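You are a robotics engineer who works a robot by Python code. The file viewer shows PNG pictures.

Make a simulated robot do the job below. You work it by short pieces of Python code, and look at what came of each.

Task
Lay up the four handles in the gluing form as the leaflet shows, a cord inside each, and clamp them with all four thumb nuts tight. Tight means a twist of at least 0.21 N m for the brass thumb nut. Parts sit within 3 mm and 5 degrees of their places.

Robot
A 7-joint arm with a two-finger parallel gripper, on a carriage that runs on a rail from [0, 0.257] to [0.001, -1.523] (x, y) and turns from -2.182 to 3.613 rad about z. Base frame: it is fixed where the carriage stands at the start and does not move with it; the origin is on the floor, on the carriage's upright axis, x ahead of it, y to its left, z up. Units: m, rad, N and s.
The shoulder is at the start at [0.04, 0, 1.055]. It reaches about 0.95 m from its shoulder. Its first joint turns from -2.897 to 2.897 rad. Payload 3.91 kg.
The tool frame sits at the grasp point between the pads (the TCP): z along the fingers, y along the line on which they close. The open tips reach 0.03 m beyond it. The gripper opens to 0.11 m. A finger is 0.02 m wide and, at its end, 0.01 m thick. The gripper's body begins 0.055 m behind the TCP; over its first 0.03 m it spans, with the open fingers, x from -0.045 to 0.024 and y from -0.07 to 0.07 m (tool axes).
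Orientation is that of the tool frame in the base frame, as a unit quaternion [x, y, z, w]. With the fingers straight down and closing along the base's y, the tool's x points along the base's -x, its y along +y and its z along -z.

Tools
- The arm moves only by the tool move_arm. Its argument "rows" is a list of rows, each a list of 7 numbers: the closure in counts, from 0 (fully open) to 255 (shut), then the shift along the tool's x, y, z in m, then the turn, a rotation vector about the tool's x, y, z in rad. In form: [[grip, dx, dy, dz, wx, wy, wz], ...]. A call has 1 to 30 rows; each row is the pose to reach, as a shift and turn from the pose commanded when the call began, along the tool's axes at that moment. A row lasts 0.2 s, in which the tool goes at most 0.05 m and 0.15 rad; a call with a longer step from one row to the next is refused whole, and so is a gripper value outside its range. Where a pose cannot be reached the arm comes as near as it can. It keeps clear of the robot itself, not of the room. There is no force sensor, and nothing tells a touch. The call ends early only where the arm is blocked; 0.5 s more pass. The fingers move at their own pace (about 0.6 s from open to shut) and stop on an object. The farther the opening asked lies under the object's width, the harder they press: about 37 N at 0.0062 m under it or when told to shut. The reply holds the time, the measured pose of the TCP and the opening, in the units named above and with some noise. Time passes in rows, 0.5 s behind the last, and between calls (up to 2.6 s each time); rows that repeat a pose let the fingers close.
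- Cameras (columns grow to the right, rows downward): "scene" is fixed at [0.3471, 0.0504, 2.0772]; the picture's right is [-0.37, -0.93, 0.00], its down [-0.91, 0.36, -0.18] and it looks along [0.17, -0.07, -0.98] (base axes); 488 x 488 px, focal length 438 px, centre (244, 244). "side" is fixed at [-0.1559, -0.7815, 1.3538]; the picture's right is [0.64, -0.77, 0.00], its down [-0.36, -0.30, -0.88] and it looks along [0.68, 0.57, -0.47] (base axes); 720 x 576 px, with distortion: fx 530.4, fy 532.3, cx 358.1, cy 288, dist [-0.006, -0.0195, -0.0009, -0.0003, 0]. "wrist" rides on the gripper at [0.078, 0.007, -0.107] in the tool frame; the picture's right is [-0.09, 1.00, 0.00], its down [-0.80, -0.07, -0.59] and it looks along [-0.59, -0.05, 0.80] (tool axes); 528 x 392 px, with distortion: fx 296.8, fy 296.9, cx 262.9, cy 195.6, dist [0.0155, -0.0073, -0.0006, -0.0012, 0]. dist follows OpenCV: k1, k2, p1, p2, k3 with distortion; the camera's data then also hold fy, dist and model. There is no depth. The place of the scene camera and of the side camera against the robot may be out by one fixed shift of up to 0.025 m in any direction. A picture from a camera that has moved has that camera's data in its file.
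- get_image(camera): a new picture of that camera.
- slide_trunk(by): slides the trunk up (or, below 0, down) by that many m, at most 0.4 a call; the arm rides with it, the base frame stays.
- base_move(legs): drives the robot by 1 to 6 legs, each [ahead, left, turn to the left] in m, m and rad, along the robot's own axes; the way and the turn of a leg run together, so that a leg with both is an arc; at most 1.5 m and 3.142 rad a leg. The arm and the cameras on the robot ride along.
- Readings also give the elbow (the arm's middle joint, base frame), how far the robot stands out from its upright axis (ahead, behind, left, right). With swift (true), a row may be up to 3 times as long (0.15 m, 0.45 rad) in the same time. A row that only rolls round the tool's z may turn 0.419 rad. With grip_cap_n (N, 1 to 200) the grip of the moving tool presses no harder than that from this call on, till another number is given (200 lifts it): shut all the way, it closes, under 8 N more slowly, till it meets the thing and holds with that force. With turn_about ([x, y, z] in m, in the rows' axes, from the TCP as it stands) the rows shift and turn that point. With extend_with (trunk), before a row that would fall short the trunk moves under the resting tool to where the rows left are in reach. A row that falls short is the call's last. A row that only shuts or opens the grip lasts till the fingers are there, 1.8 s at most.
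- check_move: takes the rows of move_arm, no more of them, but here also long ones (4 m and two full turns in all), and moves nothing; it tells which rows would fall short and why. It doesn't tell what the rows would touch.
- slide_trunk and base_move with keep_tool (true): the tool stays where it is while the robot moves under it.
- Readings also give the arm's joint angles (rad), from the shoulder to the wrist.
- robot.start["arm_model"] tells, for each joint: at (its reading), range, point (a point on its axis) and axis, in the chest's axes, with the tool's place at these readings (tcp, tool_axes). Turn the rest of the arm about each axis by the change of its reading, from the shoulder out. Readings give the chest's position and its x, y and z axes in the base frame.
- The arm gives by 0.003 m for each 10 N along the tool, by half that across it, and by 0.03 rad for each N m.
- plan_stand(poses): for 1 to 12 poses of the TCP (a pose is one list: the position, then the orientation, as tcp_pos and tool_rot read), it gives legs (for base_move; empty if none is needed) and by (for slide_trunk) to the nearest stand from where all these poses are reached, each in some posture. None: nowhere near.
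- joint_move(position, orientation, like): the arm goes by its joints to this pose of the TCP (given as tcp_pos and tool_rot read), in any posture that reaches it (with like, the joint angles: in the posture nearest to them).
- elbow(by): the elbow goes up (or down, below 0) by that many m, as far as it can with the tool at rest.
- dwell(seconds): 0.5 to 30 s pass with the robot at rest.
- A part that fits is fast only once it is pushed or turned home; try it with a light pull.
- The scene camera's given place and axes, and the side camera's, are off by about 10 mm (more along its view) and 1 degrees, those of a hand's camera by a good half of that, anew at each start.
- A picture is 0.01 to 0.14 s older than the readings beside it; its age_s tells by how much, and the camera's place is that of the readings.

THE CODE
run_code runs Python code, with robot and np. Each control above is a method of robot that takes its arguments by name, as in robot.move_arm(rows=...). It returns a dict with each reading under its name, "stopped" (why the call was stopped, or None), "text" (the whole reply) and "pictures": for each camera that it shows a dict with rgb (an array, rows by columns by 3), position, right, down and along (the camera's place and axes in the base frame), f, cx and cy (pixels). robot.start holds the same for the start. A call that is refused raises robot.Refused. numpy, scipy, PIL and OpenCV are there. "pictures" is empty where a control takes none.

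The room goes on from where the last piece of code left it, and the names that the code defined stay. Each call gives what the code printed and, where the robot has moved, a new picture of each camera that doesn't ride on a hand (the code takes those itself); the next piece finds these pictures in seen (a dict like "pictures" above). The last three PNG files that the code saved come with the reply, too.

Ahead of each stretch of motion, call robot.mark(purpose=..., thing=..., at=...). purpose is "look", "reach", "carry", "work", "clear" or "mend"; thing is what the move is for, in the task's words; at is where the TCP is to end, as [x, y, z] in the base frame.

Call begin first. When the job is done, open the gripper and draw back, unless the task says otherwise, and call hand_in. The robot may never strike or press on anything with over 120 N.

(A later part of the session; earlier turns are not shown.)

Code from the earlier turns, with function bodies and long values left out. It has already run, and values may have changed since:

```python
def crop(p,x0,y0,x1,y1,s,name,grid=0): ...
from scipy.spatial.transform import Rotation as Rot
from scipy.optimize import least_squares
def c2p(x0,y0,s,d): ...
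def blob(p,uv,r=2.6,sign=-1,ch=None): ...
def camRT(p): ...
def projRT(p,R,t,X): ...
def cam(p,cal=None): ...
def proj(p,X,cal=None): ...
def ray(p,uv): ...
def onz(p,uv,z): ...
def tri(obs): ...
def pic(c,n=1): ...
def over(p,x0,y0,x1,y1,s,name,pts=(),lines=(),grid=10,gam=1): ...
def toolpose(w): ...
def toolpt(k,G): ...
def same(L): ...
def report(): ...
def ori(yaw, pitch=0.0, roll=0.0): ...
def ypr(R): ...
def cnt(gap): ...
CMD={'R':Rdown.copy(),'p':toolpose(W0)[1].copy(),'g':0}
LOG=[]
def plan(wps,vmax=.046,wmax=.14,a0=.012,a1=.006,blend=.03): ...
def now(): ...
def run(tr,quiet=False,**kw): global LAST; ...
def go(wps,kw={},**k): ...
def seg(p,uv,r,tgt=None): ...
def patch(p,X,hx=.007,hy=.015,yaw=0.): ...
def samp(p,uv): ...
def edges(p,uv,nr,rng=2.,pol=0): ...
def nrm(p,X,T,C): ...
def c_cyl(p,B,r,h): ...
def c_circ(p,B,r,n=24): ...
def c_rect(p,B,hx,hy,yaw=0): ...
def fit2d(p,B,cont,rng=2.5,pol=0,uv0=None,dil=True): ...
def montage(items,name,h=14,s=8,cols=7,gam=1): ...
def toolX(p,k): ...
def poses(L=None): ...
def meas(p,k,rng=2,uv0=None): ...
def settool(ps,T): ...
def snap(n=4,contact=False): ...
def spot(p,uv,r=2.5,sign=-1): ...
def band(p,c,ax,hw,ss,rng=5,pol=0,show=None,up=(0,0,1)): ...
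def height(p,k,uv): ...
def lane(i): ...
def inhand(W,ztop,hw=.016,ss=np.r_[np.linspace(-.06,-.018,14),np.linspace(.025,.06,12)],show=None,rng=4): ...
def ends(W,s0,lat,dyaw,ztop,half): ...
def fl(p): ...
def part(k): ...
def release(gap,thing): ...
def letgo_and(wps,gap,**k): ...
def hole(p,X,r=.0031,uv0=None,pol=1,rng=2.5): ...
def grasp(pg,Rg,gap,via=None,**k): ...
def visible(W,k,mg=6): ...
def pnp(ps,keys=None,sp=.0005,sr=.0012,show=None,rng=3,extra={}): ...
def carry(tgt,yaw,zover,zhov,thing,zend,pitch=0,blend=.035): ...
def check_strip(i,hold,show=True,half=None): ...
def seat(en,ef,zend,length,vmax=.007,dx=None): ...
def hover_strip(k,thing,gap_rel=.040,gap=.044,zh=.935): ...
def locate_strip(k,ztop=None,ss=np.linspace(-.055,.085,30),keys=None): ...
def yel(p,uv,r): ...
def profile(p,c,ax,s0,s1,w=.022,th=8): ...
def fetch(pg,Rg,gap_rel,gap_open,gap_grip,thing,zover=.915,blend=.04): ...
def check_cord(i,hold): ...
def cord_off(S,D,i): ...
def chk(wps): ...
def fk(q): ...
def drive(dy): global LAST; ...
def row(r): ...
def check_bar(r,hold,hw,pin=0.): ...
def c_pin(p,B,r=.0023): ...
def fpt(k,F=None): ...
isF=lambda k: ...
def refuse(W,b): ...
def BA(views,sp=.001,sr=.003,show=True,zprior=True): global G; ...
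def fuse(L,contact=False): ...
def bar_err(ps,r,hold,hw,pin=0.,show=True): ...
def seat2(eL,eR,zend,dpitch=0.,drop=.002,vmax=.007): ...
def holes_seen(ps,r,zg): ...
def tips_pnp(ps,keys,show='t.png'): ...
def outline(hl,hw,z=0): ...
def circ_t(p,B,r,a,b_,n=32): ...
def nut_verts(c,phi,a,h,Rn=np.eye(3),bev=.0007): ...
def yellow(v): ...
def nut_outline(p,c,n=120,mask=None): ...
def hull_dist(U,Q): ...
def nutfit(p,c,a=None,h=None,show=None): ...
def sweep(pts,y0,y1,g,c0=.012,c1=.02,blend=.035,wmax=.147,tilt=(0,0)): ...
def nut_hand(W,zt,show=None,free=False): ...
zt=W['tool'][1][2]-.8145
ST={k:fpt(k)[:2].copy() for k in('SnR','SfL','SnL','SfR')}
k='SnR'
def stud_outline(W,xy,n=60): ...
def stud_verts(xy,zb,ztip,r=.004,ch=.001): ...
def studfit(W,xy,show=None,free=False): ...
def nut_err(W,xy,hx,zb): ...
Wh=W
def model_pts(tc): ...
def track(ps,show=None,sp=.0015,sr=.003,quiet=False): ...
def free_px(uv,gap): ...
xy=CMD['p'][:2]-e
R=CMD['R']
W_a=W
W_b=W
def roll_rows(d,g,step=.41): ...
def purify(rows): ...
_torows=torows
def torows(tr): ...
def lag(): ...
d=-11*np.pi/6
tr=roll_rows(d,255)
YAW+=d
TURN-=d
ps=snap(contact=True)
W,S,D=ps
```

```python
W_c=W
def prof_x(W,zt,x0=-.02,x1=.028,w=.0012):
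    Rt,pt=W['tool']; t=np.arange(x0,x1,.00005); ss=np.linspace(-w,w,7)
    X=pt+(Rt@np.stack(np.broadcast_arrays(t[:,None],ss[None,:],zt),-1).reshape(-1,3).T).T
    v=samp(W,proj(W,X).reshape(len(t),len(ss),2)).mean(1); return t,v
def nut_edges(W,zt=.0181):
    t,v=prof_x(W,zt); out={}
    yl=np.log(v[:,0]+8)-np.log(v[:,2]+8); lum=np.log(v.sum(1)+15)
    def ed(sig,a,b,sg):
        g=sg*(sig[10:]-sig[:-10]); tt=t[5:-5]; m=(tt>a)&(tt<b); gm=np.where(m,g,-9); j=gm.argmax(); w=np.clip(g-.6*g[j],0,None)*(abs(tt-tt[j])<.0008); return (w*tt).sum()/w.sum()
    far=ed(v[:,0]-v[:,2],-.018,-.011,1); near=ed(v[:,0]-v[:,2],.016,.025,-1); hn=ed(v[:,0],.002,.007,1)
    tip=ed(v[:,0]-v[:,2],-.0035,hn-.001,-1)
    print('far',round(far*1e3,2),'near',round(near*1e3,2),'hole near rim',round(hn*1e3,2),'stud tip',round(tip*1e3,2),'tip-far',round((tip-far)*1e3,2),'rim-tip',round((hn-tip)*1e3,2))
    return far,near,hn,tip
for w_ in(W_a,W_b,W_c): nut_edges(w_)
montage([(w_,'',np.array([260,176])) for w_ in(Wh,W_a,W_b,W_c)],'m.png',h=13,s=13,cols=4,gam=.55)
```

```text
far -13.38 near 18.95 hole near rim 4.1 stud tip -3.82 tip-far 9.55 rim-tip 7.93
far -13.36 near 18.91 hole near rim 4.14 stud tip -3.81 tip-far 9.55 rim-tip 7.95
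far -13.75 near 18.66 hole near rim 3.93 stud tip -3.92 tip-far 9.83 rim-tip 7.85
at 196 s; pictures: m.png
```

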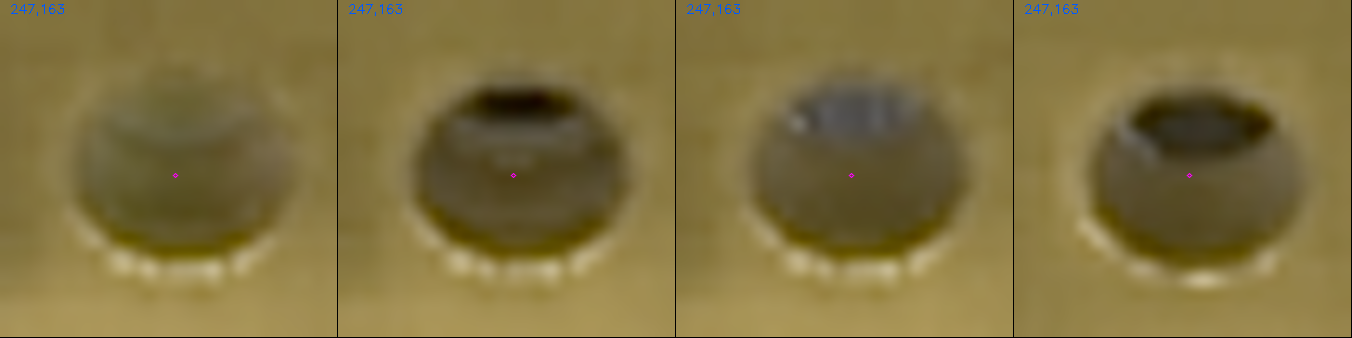

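```python
GO=cnt(.040)
def rewind(d):
    global YAW
    run([(CMD['p'].copy(),CMD['R'],GO)]+roll_rows(d,GO)); YAW+=d
def nut_world(W,xy,z0):
    """height and flats of a nut that sits on its stud"""
    Rt,pt=W['tool']; c=np.array([*xy,z0]); Q=nut_outline(W,c); best=None
    q=Q-proj(W,c)[0]; Q=Q[abs(q[:,0])<abs(q[:,1])*1.3] if LAST['finger_gap']<.033 else Q
    for ph in np.arange(0,np.pi/6,np.pi/24):
        f=lambda x:np.r_[hull_dist(proj(W,nut_verts(np.array([xy[0]+x[2],xy[1]+x[3],x[0]]),x[1],.0142,.0098)),Q),x[2:]/.0001*.2]
        s=least_squares(f,[z0,ph,0,0],x_scale=[1e-3,.05,1e-3,1e-3],loss='soft_l1',f_scale=.2)
        if best is None or s.cost<best.cost: best=s
    x=best.x; rel=(x[1]-ypr(Rt)[0]+np.pi/12)%(np.pi/6)-np.pi/12
    print('nut top z',round(x[0],5),'flats vs hand',round(rel,3),'xy off',np.round(x[2:]*1e3,2),'res',round(np.median(abs(best.fun)),2)); return x[0],rel
ST['SnR']=np.array([.5301,-.1935])
for w_ in(W_a,W_b,W_c): nut_world(w_,ST[k],.866)
rewind(11*np.pi/6)
ps=snap(contact=True); W,S,D=ps; track(ps); lag(); nut_world(W,ST[k],.866); W_d=W
crop(W,200,115,320,215,9,'a.png',10)
```

```text
nut top z 0.86893 flats vs hand 0.004 xy off [ 0.59 -0.24] res 0.1
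nut top z 0.86656 flats vs hand -0.003 xy off [ 0.19 -0.11] res 0.08
nut top z 0.86513 flats vs hand 0.018 xy off [-0.12 -0.35] res 0.09
t 200.2 at [ 0.5293 -0.1916  0.8817] ypr [ 2.7576  0.0062 -0.0005] | err mm [-1.19  1.32 -0.01] mrad [2.8 5.6 7.6] gap 0.0405 q [0.504, 0.7, 0.674, 1.899, -0.613, 0.766, -2.239]
track n 81 corr [ 0.69 -0.22 -0.29 -1.84 -1.3   2.3 ] sig [0.51 0.19 0.49 2.6  3.71 2.44] res 0.13 -> [ 0.5306 -0.1932  0.8821] [2.7584 0.005  0.0005]
yaw lag mrad cam,fk,rd [7.6 5.  7.4] trk 8.4 | z cmd 0.8817 cam,fk,rd,trk [0.8817 0.8826 0.8825 0.8821] gap 0.0405
nut top z 0.8647 flats vs hand 0.062 xy off [-0.17  0.06] res 0.19
at 200 s; pictures: scene, side, a.png
```

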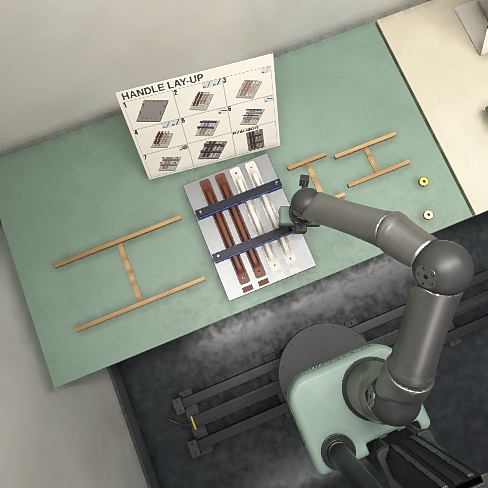

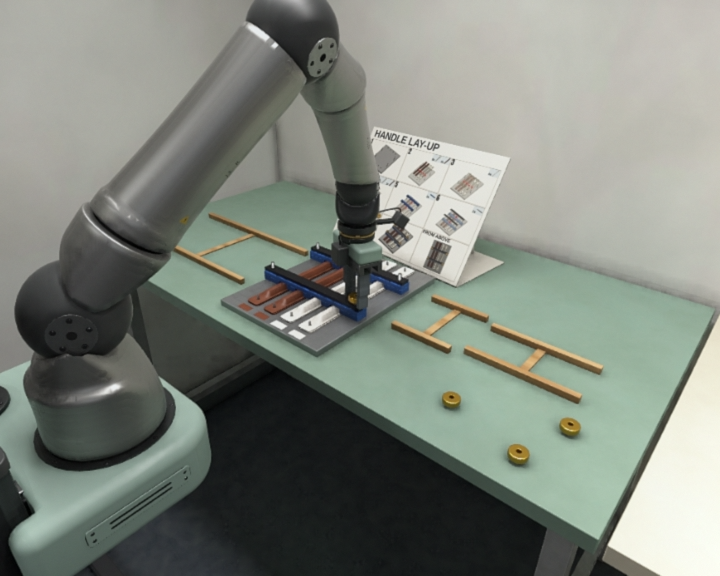

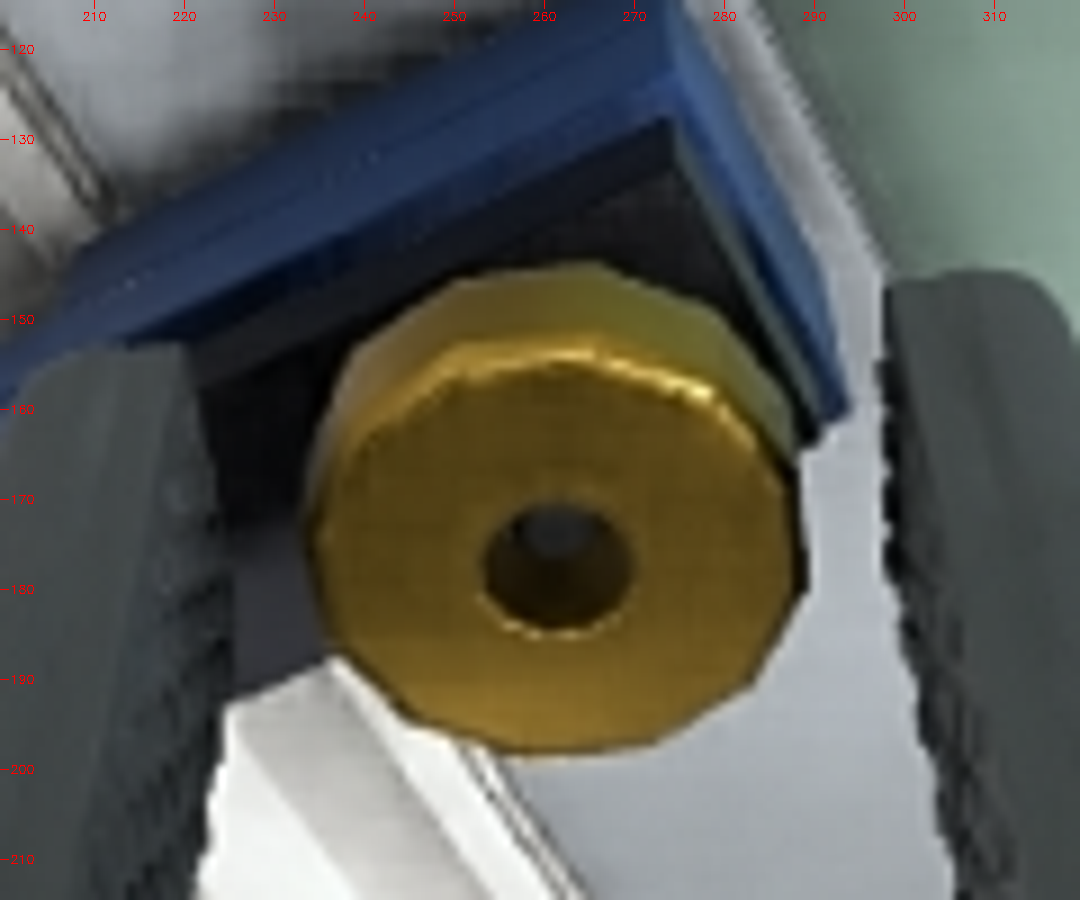

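```python
def stroke(d,close=True):
    global YAW,TURN
    run(([(CMD['p'].copy(),CMD['R'],255)] if close else [])+roll_rows(-d,255)); YAW-=d; TURN+=d
def look(z0=.864,pic_=True):
    global ps,W,S,D
    ps=snap(contact=True); W,S,D=ps; track(ps); lag(); r=nut_world(W,ST[k],z0); print('turned',round(TURN,2),'yaw',round(YAW,2))
    if pic_: crop(W,200,115,320,215,9,'a.png',10)
    return r
stroke(11*np.pi/6); look(); W_e=W
```

```text
t 205.0 at [ 0.5297 -0.1921  0.8815] ypr [-3.0052  0.0005 -0.0068] | err mm [-0.75  0.85 -0.21] mrad [6.6 1.4 4.4] gap 0.0292 q [-0.569, 0.719, -0.726, 1.902, 0.675, 0.785, 2.473]
track n 149 corr [ 0.52  0.28 -0.61  0.91  0.38  0.07] sig [0.19 0.16 0.27 1.92 1.42 0.85] res 0.18 -> [ 0.5304 -0.194   0.8813] [-3.0075  0.0016 -0.0067]
yaw lag mrad cam,fk,rd [4.4 0.3 4.1] trk 2.1 | z cmd 0.8817 cam,fk,rd,trk [0.8815 0.8823 0.8816 0.8813] gap 0.0292
nut top z 0.86402 flats vs hand 0.032 xy off [-0.1  -0.45] res 0.08
turned 11.52 yaw -3.01
at 205 s; pictures: scene, side, a.png
```

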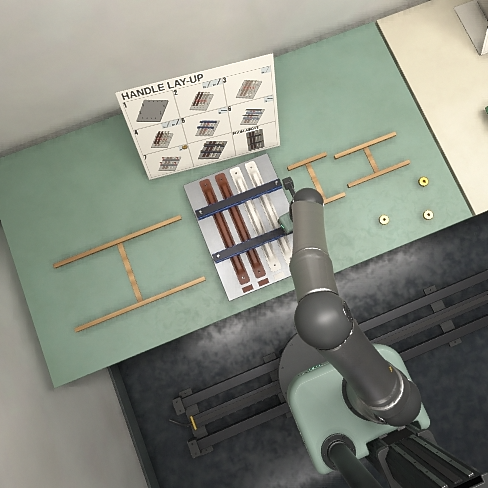

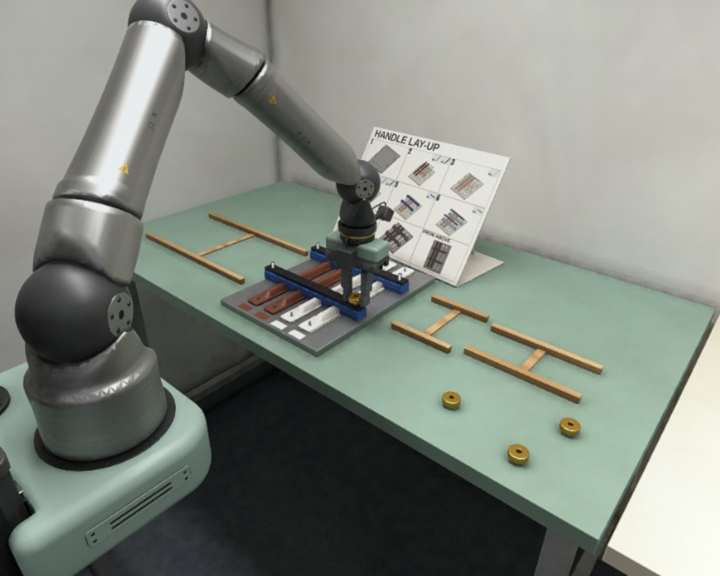

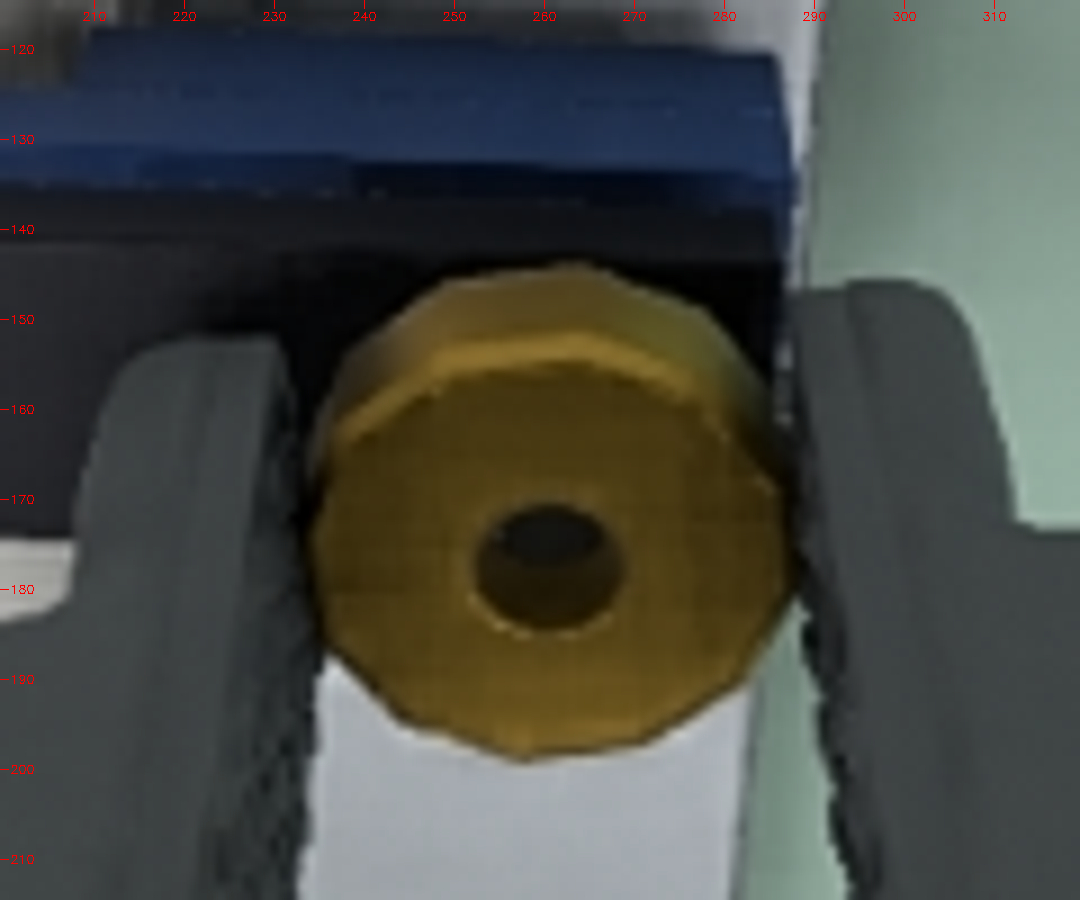

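```python
rewind(2*np.pi); look(pic_=False); W_f=W
stroke(5.3); look(); W_g=W
```

```text
t 209.9 at [ 0.5301 -0.1935  0.8812] ypr [-3.0001  0.0006 -0.0042] | err mm [-0.4  -0.52 -0.53] mrad [4.1 1.1 9.5] gap 0.0397 q [0.586, 0.745, 0.787, 1.901, -0.723, 0.808, -2.683]
track n 147 corr [ 0.1   0.17 -0.01  0.38  1.24 -0.68] sig [0.18 0.17 0.26 1.89 1.4  0.84] res 0.16 -> [ 0.5305 -0.1943  0.8824] [-3.0024  0.0025 -0.0031]
yaw lag mrad cam,fk,rd [9.5 7.2 8. ] trk 7.1 | z cmd 0.8817 cam,fk,rd,trk [0.8812 0.8829 0.8825 0.8824] gap 0.0397
nut top z 0.86332 flats vs hand 0.056 xy off [-0.53 -0.4 ] res 0.26
turned 11.52 yaw 3.27
t 214.5 at [ 0.5289 -0.1922  0.8817] ypr [-2.0221 -0.0035 -0.0026] | err mm [-1.61  0.74  0.05] mrad [4.3 0.8 4.3] gap 0.0289 q [-0.405, 0.646, -0.501, 1.904, 0.464, 0.71, 1.656]
track n 133 corr [ 2.27  1.64  2.91 -2.89 -6.81  3.65] sig [0.18 0.25 0.41 3.09 2.03 1.19] res 0.12 -> [ 0.5319 -0.1923  0.8842] [-2.0211 -0.0022  0.0048]
yaw lag mrad cam,fk,rd [ 4.3 -0.1  3.7] trk 5.3 | z cmd 0.8817 cam,fk,rd,trk [0.8817 0.8818 0.8802 0.8842] gap 0.0289
nut top z 0.86475 flats vs hand 0.037 xy off [1.51 0.14] res 0.15
turned 16.82 yaw -2.03
at 215 s; pictures: scene, side, a.png
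```

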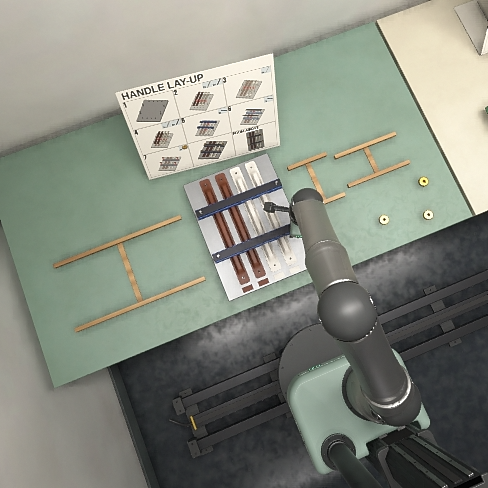

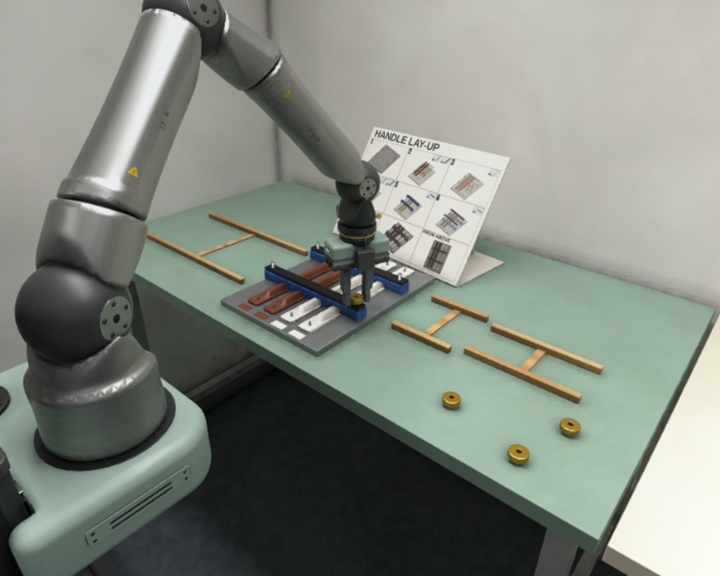

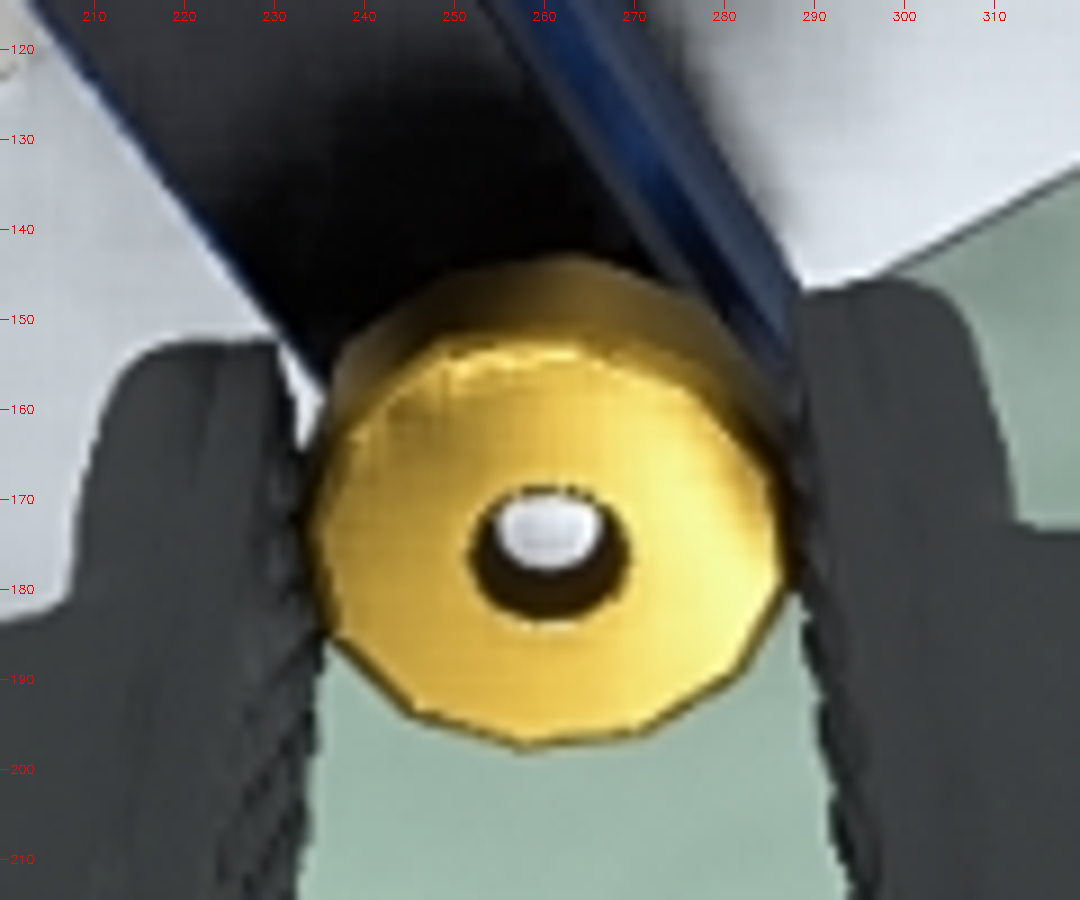

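```python
stroke(.8,False); look(.863); W_h=W
```

```text
t 215.8 at [ 0.53   -0.1927  0.8803] ypr [-2.8192 -0.0054 -0.0057] | err mm [-0.44  0.28 -1.38] mrad [ 7.2 -3.3  7.3] gap 0.0289 q [-0.539, 0.702, -0.684, 1.906, 0.641, 0.764, 2.313]
track n 166 corr [ 0.55  0.07  0.44  0.68 -0.76  0.25] sig [0.19 0.17 0.28 1.98 1.17 0.95] res 0.19 -> [ 0.5303 -0.1939  0.8813] [-2.8224 -0.0041 -0.0061]
yaw lag mrad cam,fk,rd [7.3 1.6 6.2] trk 4.1 | z cmd 0.8817 cam,fk,rd,trk [0.8803 0.8817 0.8801 0.8813] gap 0.0289
nut top z 0.86256 flats vs hand 0.037 xy off [-0.24 -0.46] res 0.08
turned 17.62 yaw -2.83
at 216 s; pictures: scene, side, a.png
```

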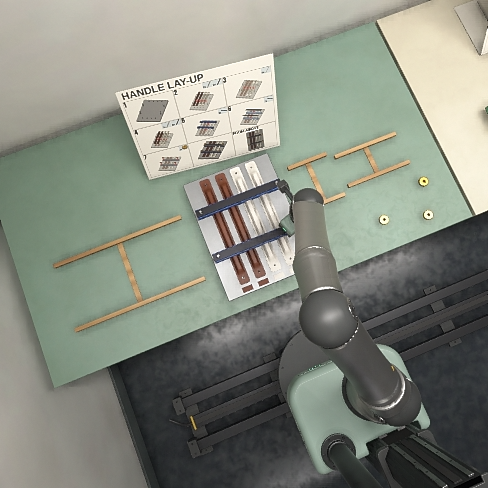

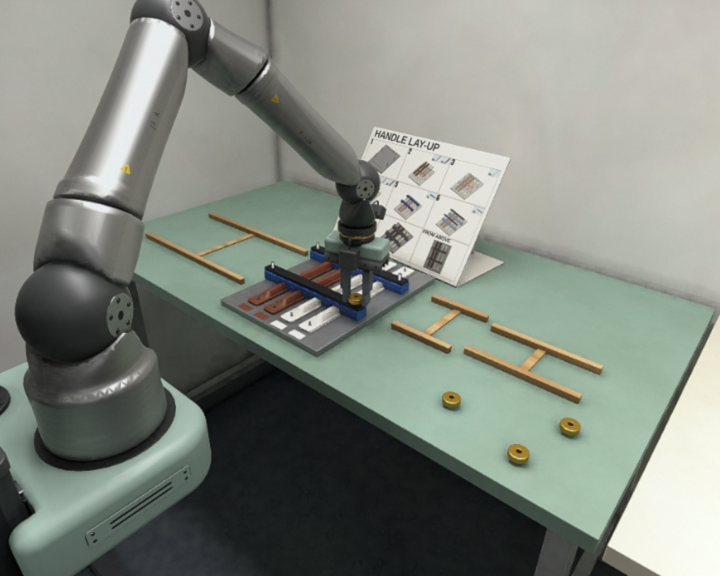

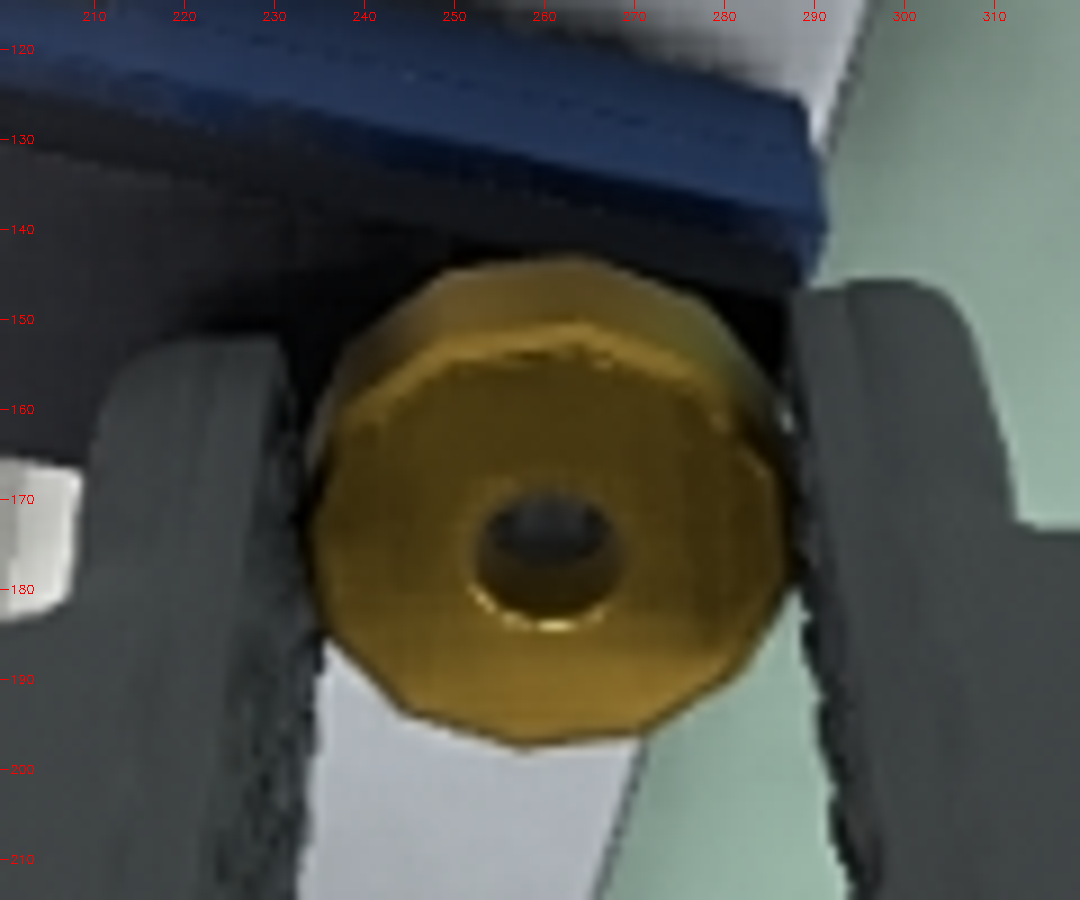

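```python
print(robot.check_move(rows=torows(roll_rows(-.8,255)))['text'])
stroke(.8,False); look(.863); W_i=W
```

```text
every row is in reach
t 216.6 at [ 0.531  -0.1924  0.882 ] ypr [ 2.6633  0.0051 -0.0071] | err mm [0.52 0.52 0.25] mrad [8.7 1.3 6.5] gap 0.0291 q [-0.689, 0.81, -0.909, 1.902, 0.852, 0.878, 2.957]
track n 93 corr [-0.1   0.36 -0.76  0.93 -1.76  4.73] sig [0.36 0.16 0.56 2.62 3.57 1.9 ] res 0.11 -> [ 0.53   -0.1935  0.8808] [ 2.6642  0.0059 -0.0085]
yaw lag mrad cam,fk,rd [6.5 0.8 4.1] trk 7.4 | z cmd 0.8817 cam,fk,rd,trk [0.882  0.8821 0.8806 0.8808] gap 0.0291
nut top z 0.86155 flats vs hand 0.043 xy off [-0.59  0.42] res 0.1
turned 18.42 yaw -3.63
at 217 s; pictures: scene, side, a.png
```

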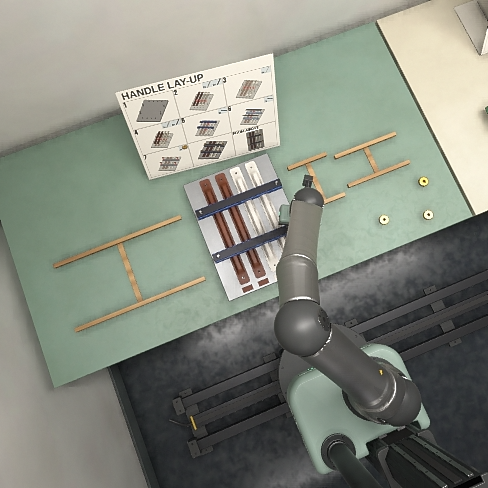

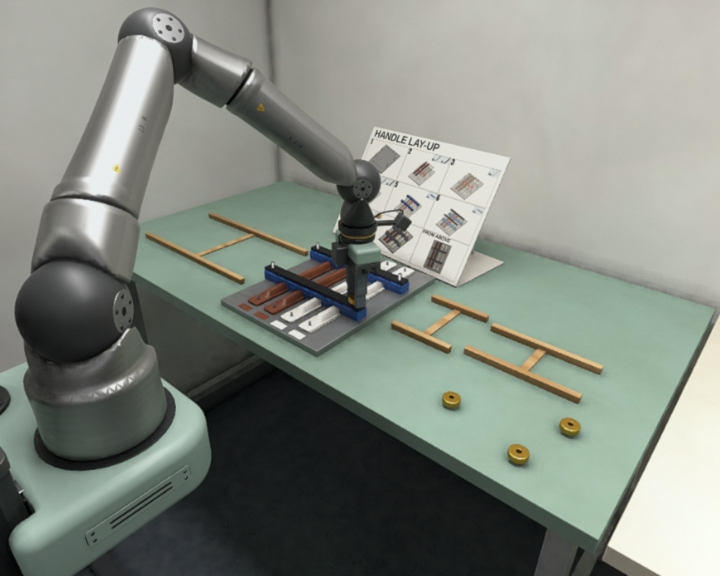

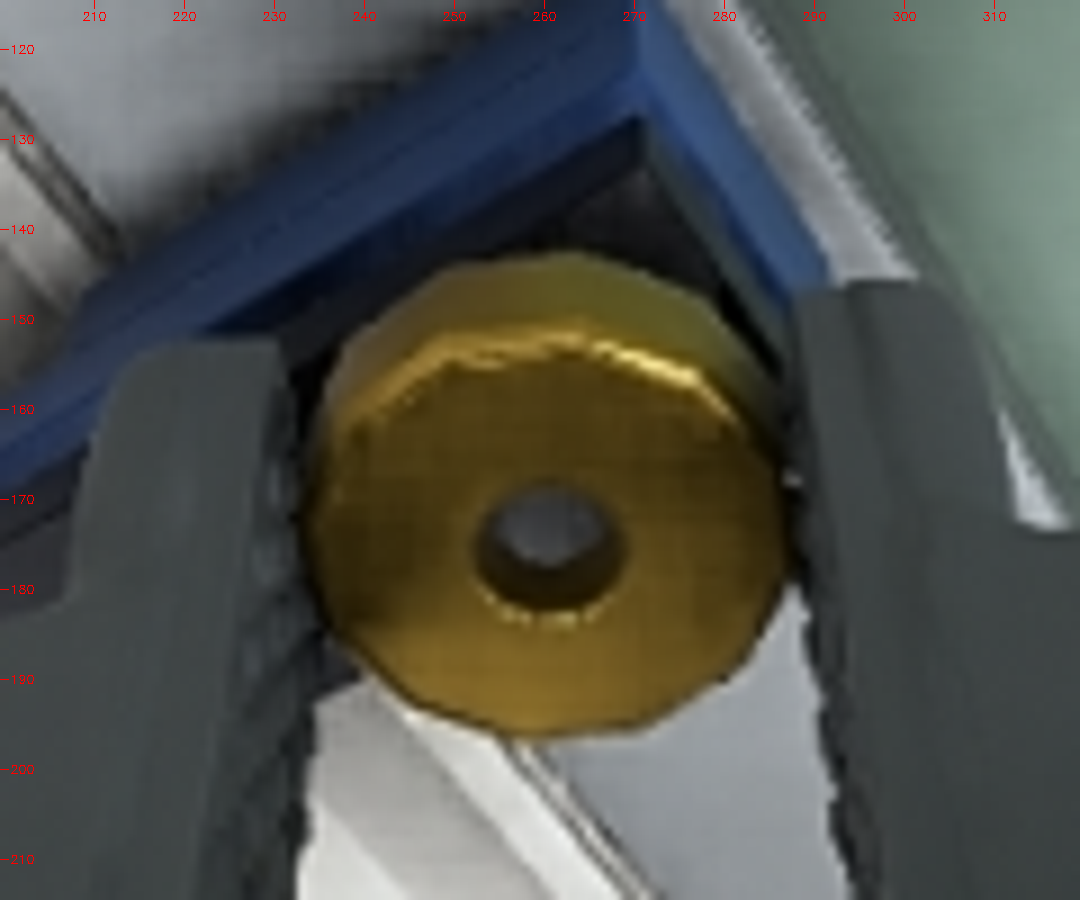

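```python
rewind(2*np.pi); look(.862,pic_=False); W_j=W
crop(W,200,115,320,215,9,'b.png',10); crop(D,335,280,380,322,20,'c.png',10)
stroke(.8); look(.862); W_k=W
```

```text
t 221.5 at [ 0.5303 -0.1932  0.8808] ypr [ 2.6571  0.0035 -0.0055] | err mm [-0.13 -0.2  -0.89] mrad [6.5 0.5 0.3] gap 0.04 q [0.457, 0.674, 0.602, 1.902, -0.543, 0.735, -2.199]
track n 84 corr [ 0.28 -0.06 -0.11 -0.49 -0.61  2.32] sig [0.45 0.19 0.44 2.12 2.98 2.31] res 0.09 -> [ 0.5305 -0.1943  0.8815] [ 2.6588  0.004  -0.0059]
yaw lag mrad cam,fk,rd [ 0.3 -0.7  0.2] trk 2.0 | z cmd 0.8817 cam,fk,rd,trk [0.8808 0.8825 0.8807 0.8815] gap 0.04
nut top z 0.86179 flats vs hand 0.073 xy off [-0.34  0.26] res 0.16
turned 18.42 yaw 2.66
t 223.2 at [ 0.5301 -0.1928  0.8814] ypr [ 1.8631  0.0046 -0.0058] | err mm [-0.38  0.13 -0.3 ] mrad [ 6.  -4.2  6.3] gap 0.0286 q [0.312, 0.625, 0.41, 1.906, -0.368, 0.682, -1.541]
track n 157 corr [  0.88   0.87   1.6  -15.13  -0.29  -0.67] sig [0.2  0.17 0.29 3.34 1.28 0.94] res 0.29 -> [ 0.5308 -0.1931  0.8829] [ 1.8593 -0.0093 -0.001 ]
yaw lag mrad cam,fk,rd [6.3 1.3 5. ] trk 2.5 | z cmd 0.8817 cam,fk,rd,trk [0.8814 0.8817 0.8805 0.8829] gap 0.0286
nut top z 0.86373 flats vs hand 0.034 xy off [0.68 0.77] res 0.09
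turned 19.22 yaw 1.86
at 223 s; pictures: scene, side, b.png, c.png, a.png
```

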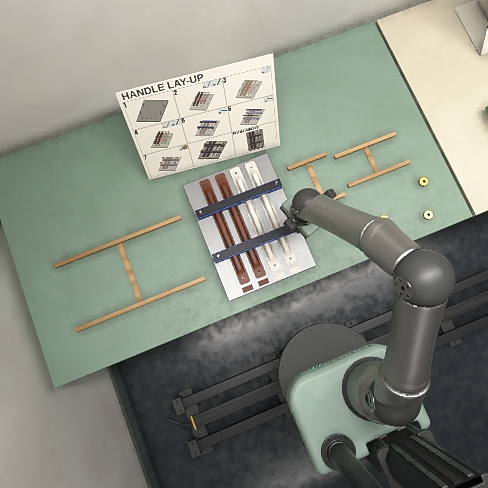

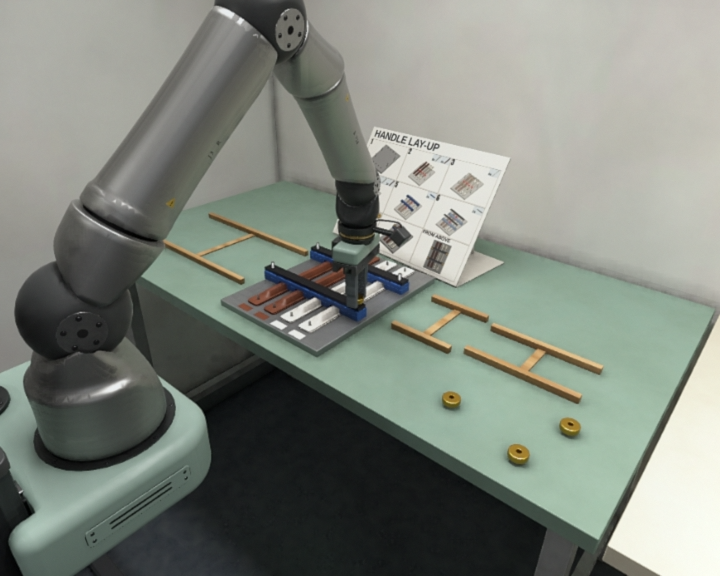

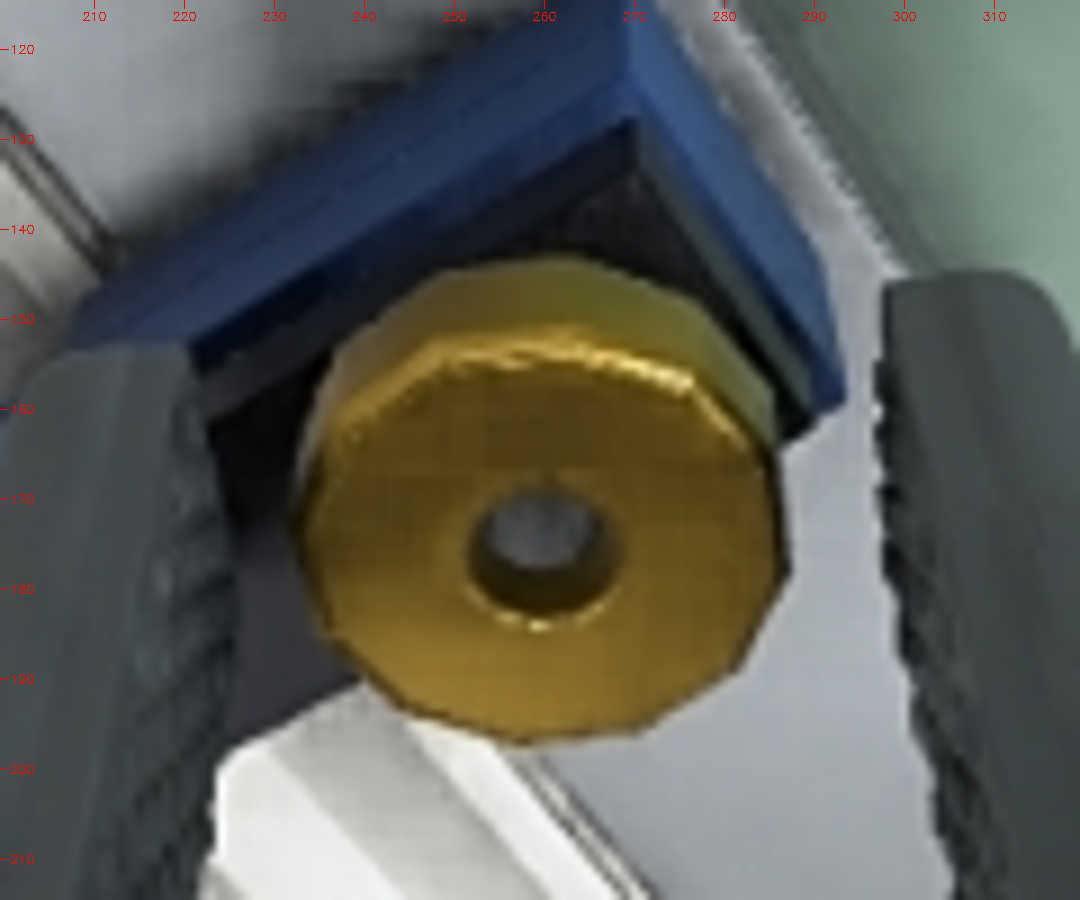

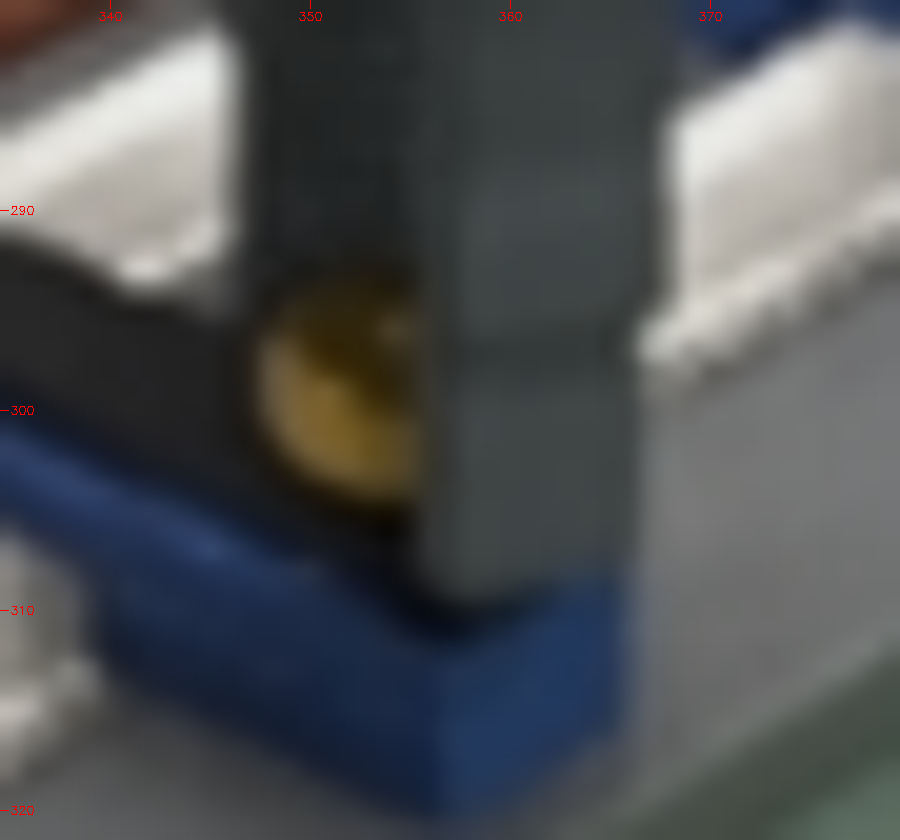

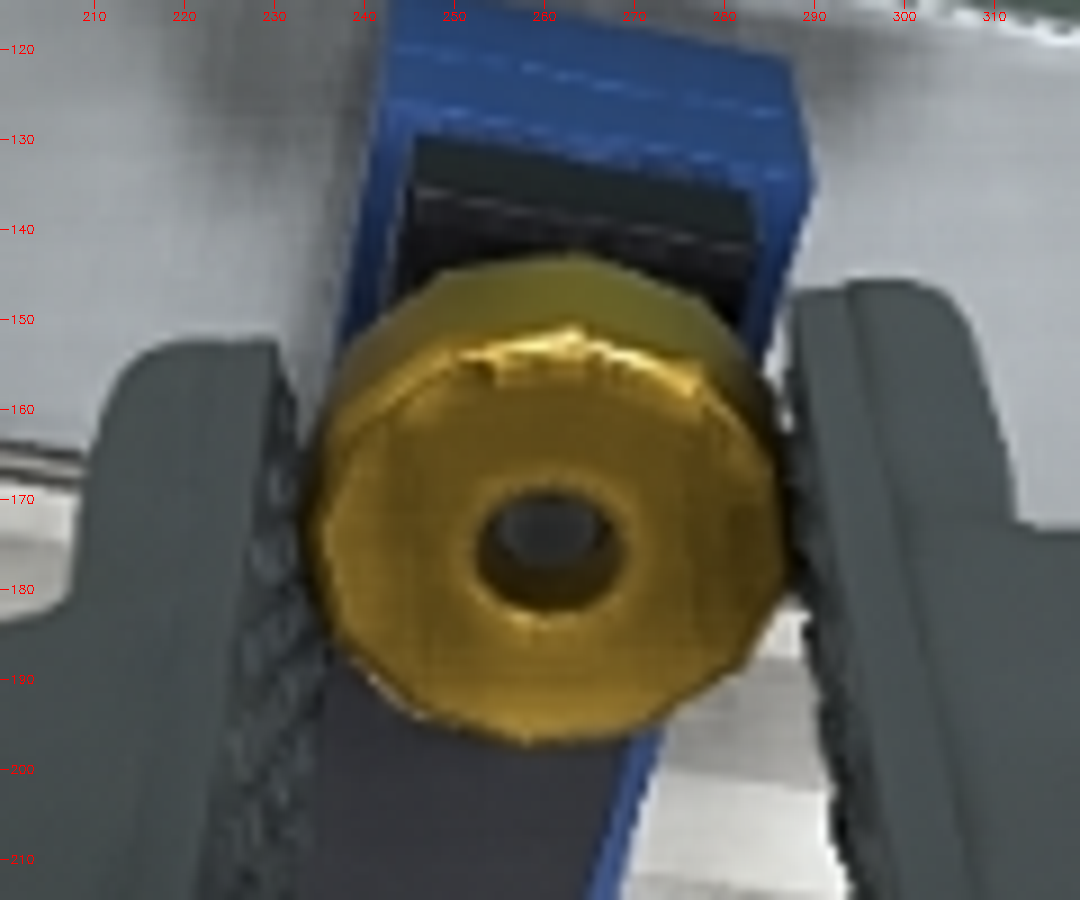

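```python
stroke(1.3,False); look(.862); W_l=W
```

```text
t 225.0 at [ 0.5303 -0.1915  0.8808] ypr [0.5631 0.0044 0.006 ] | err mm [-0.15  1.46 -0.89] mrad [ 7.4 -0.6  6.3] gap 0.0286 q [0.063, 0.586, 0.093, 1.908, -0.073, 0.648, -0.485]
track n 91 corr [ 0.26 -0.44  0.38 -4.27  1.26  1.48] sig [0.42 0.18 0.56 2.99 3.55 2.17] res 0.22 -> [ 0.53   -0.194   0.8817] [0.561  0.0023 0.0016]
yaw lag mrad cam,fk,rd [6.3 0.9 4.5] trk 4.3 | z cmd 0.8817 cam,fk,rd,trk [0.8808 0.8823 0.8802 0.8817] gap 0.0286
nut top z 0.86267 flats vs hand 0.058 xy off [ 0.51 -0.22] res 0.12
turned 20.52 yaw 0.56
at 225 s; pictures: scene, side, a.png
```

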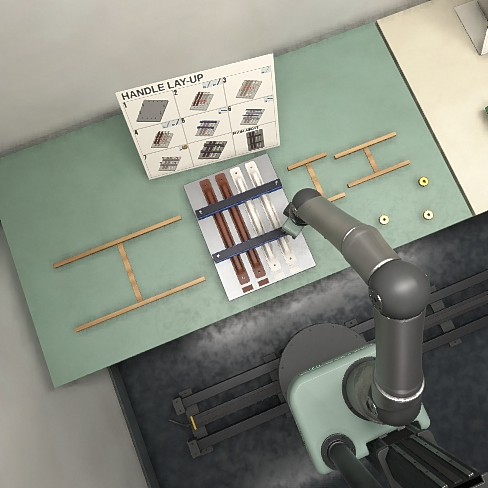

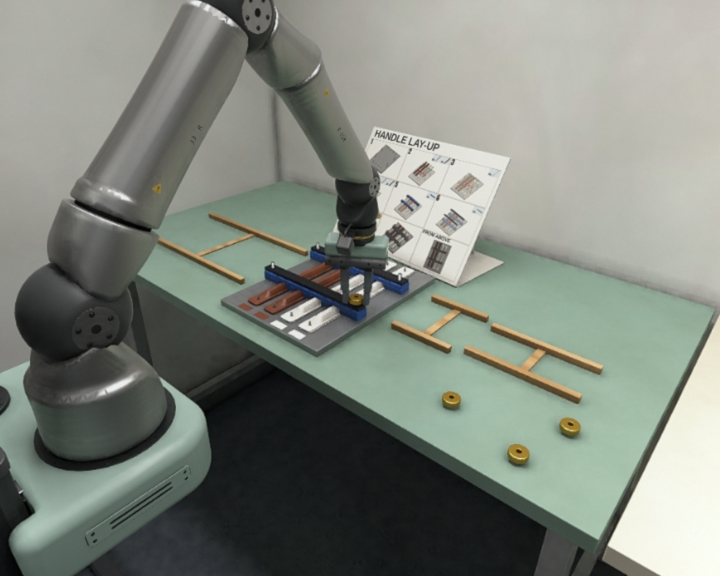

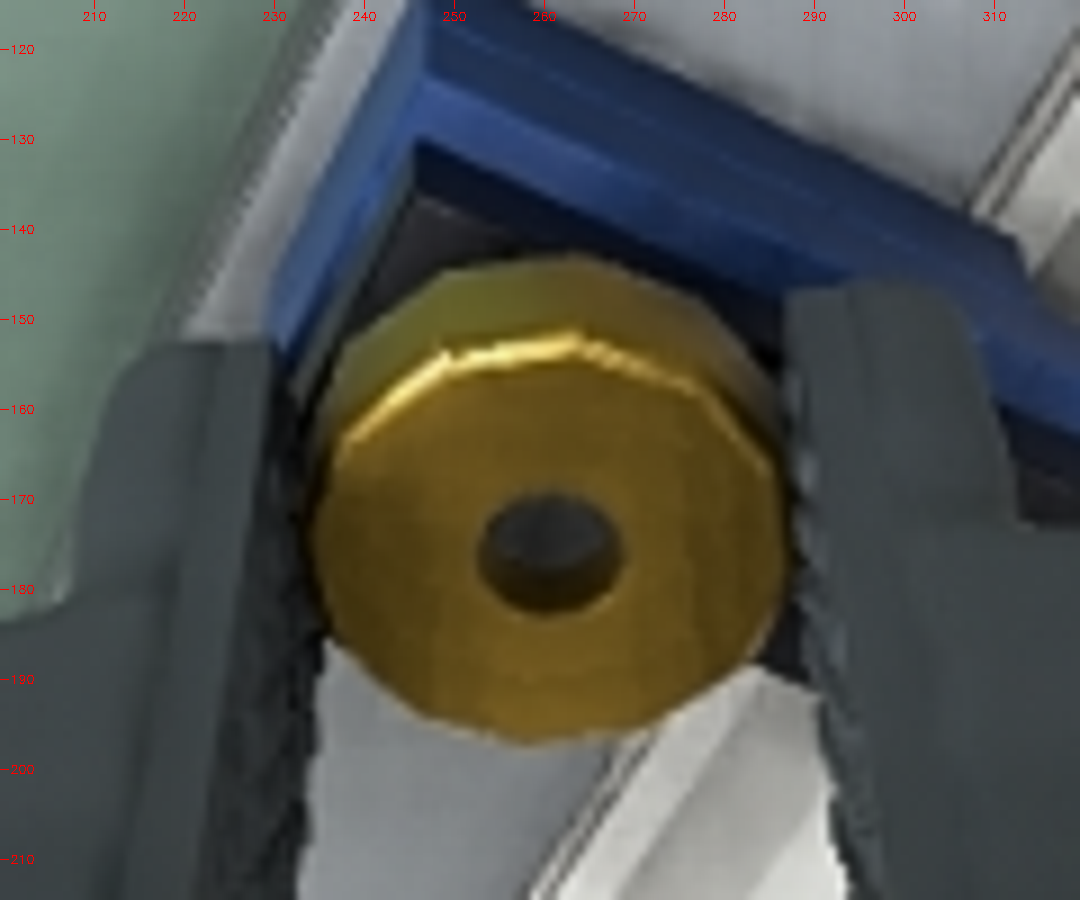

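```python
stroke(1.3,False); look(.862); W_m=W
montage([(w_,'',np.array([260,176])) for w_ in(W_b,W_c,W_e,W_g,W_h,W_i,W_k,W_l,W_m)],'m.png',h=12,s=11,cols=5,gam=.55)
```

```text
t 226.4 at [ 0.5295 -0.1923  0.8802] ypr [-0.7385 -0.0098  0.0041] | err mm [-0.98  0.68 -1.49] mrad [9.6 4.5 4.7] gap 0.0291 q [-0.192, 0.6, -0.227, 1.901, 0.22, 0.668, 0.572]
track n 125 corr [ 1.54  0.16  0.24 -1.61 14.83  3.3 ] sig [0.2  0.28 0.34 3.97 3.96 1.14] res 0.19 -> [ 0.5315 -0.1933  0.8812] [-0.7378 -0.0184 -0.0071]
yaw lag mrad cam,fk,rd [4.7 0.6 4.1] trk 5.5 | z cmd 0.8817 cam,fk,rd,trk [0.8802 0.8819 0.8801 0.8812] gap 0.0291
nut top z 0.86165 flats vs hand 0.07 xy off [ 1.39 -0.34] res 0.16
turned 21.82 yaw -0.74
at 226 s; pictures: scene, side, a.png, m.png
```

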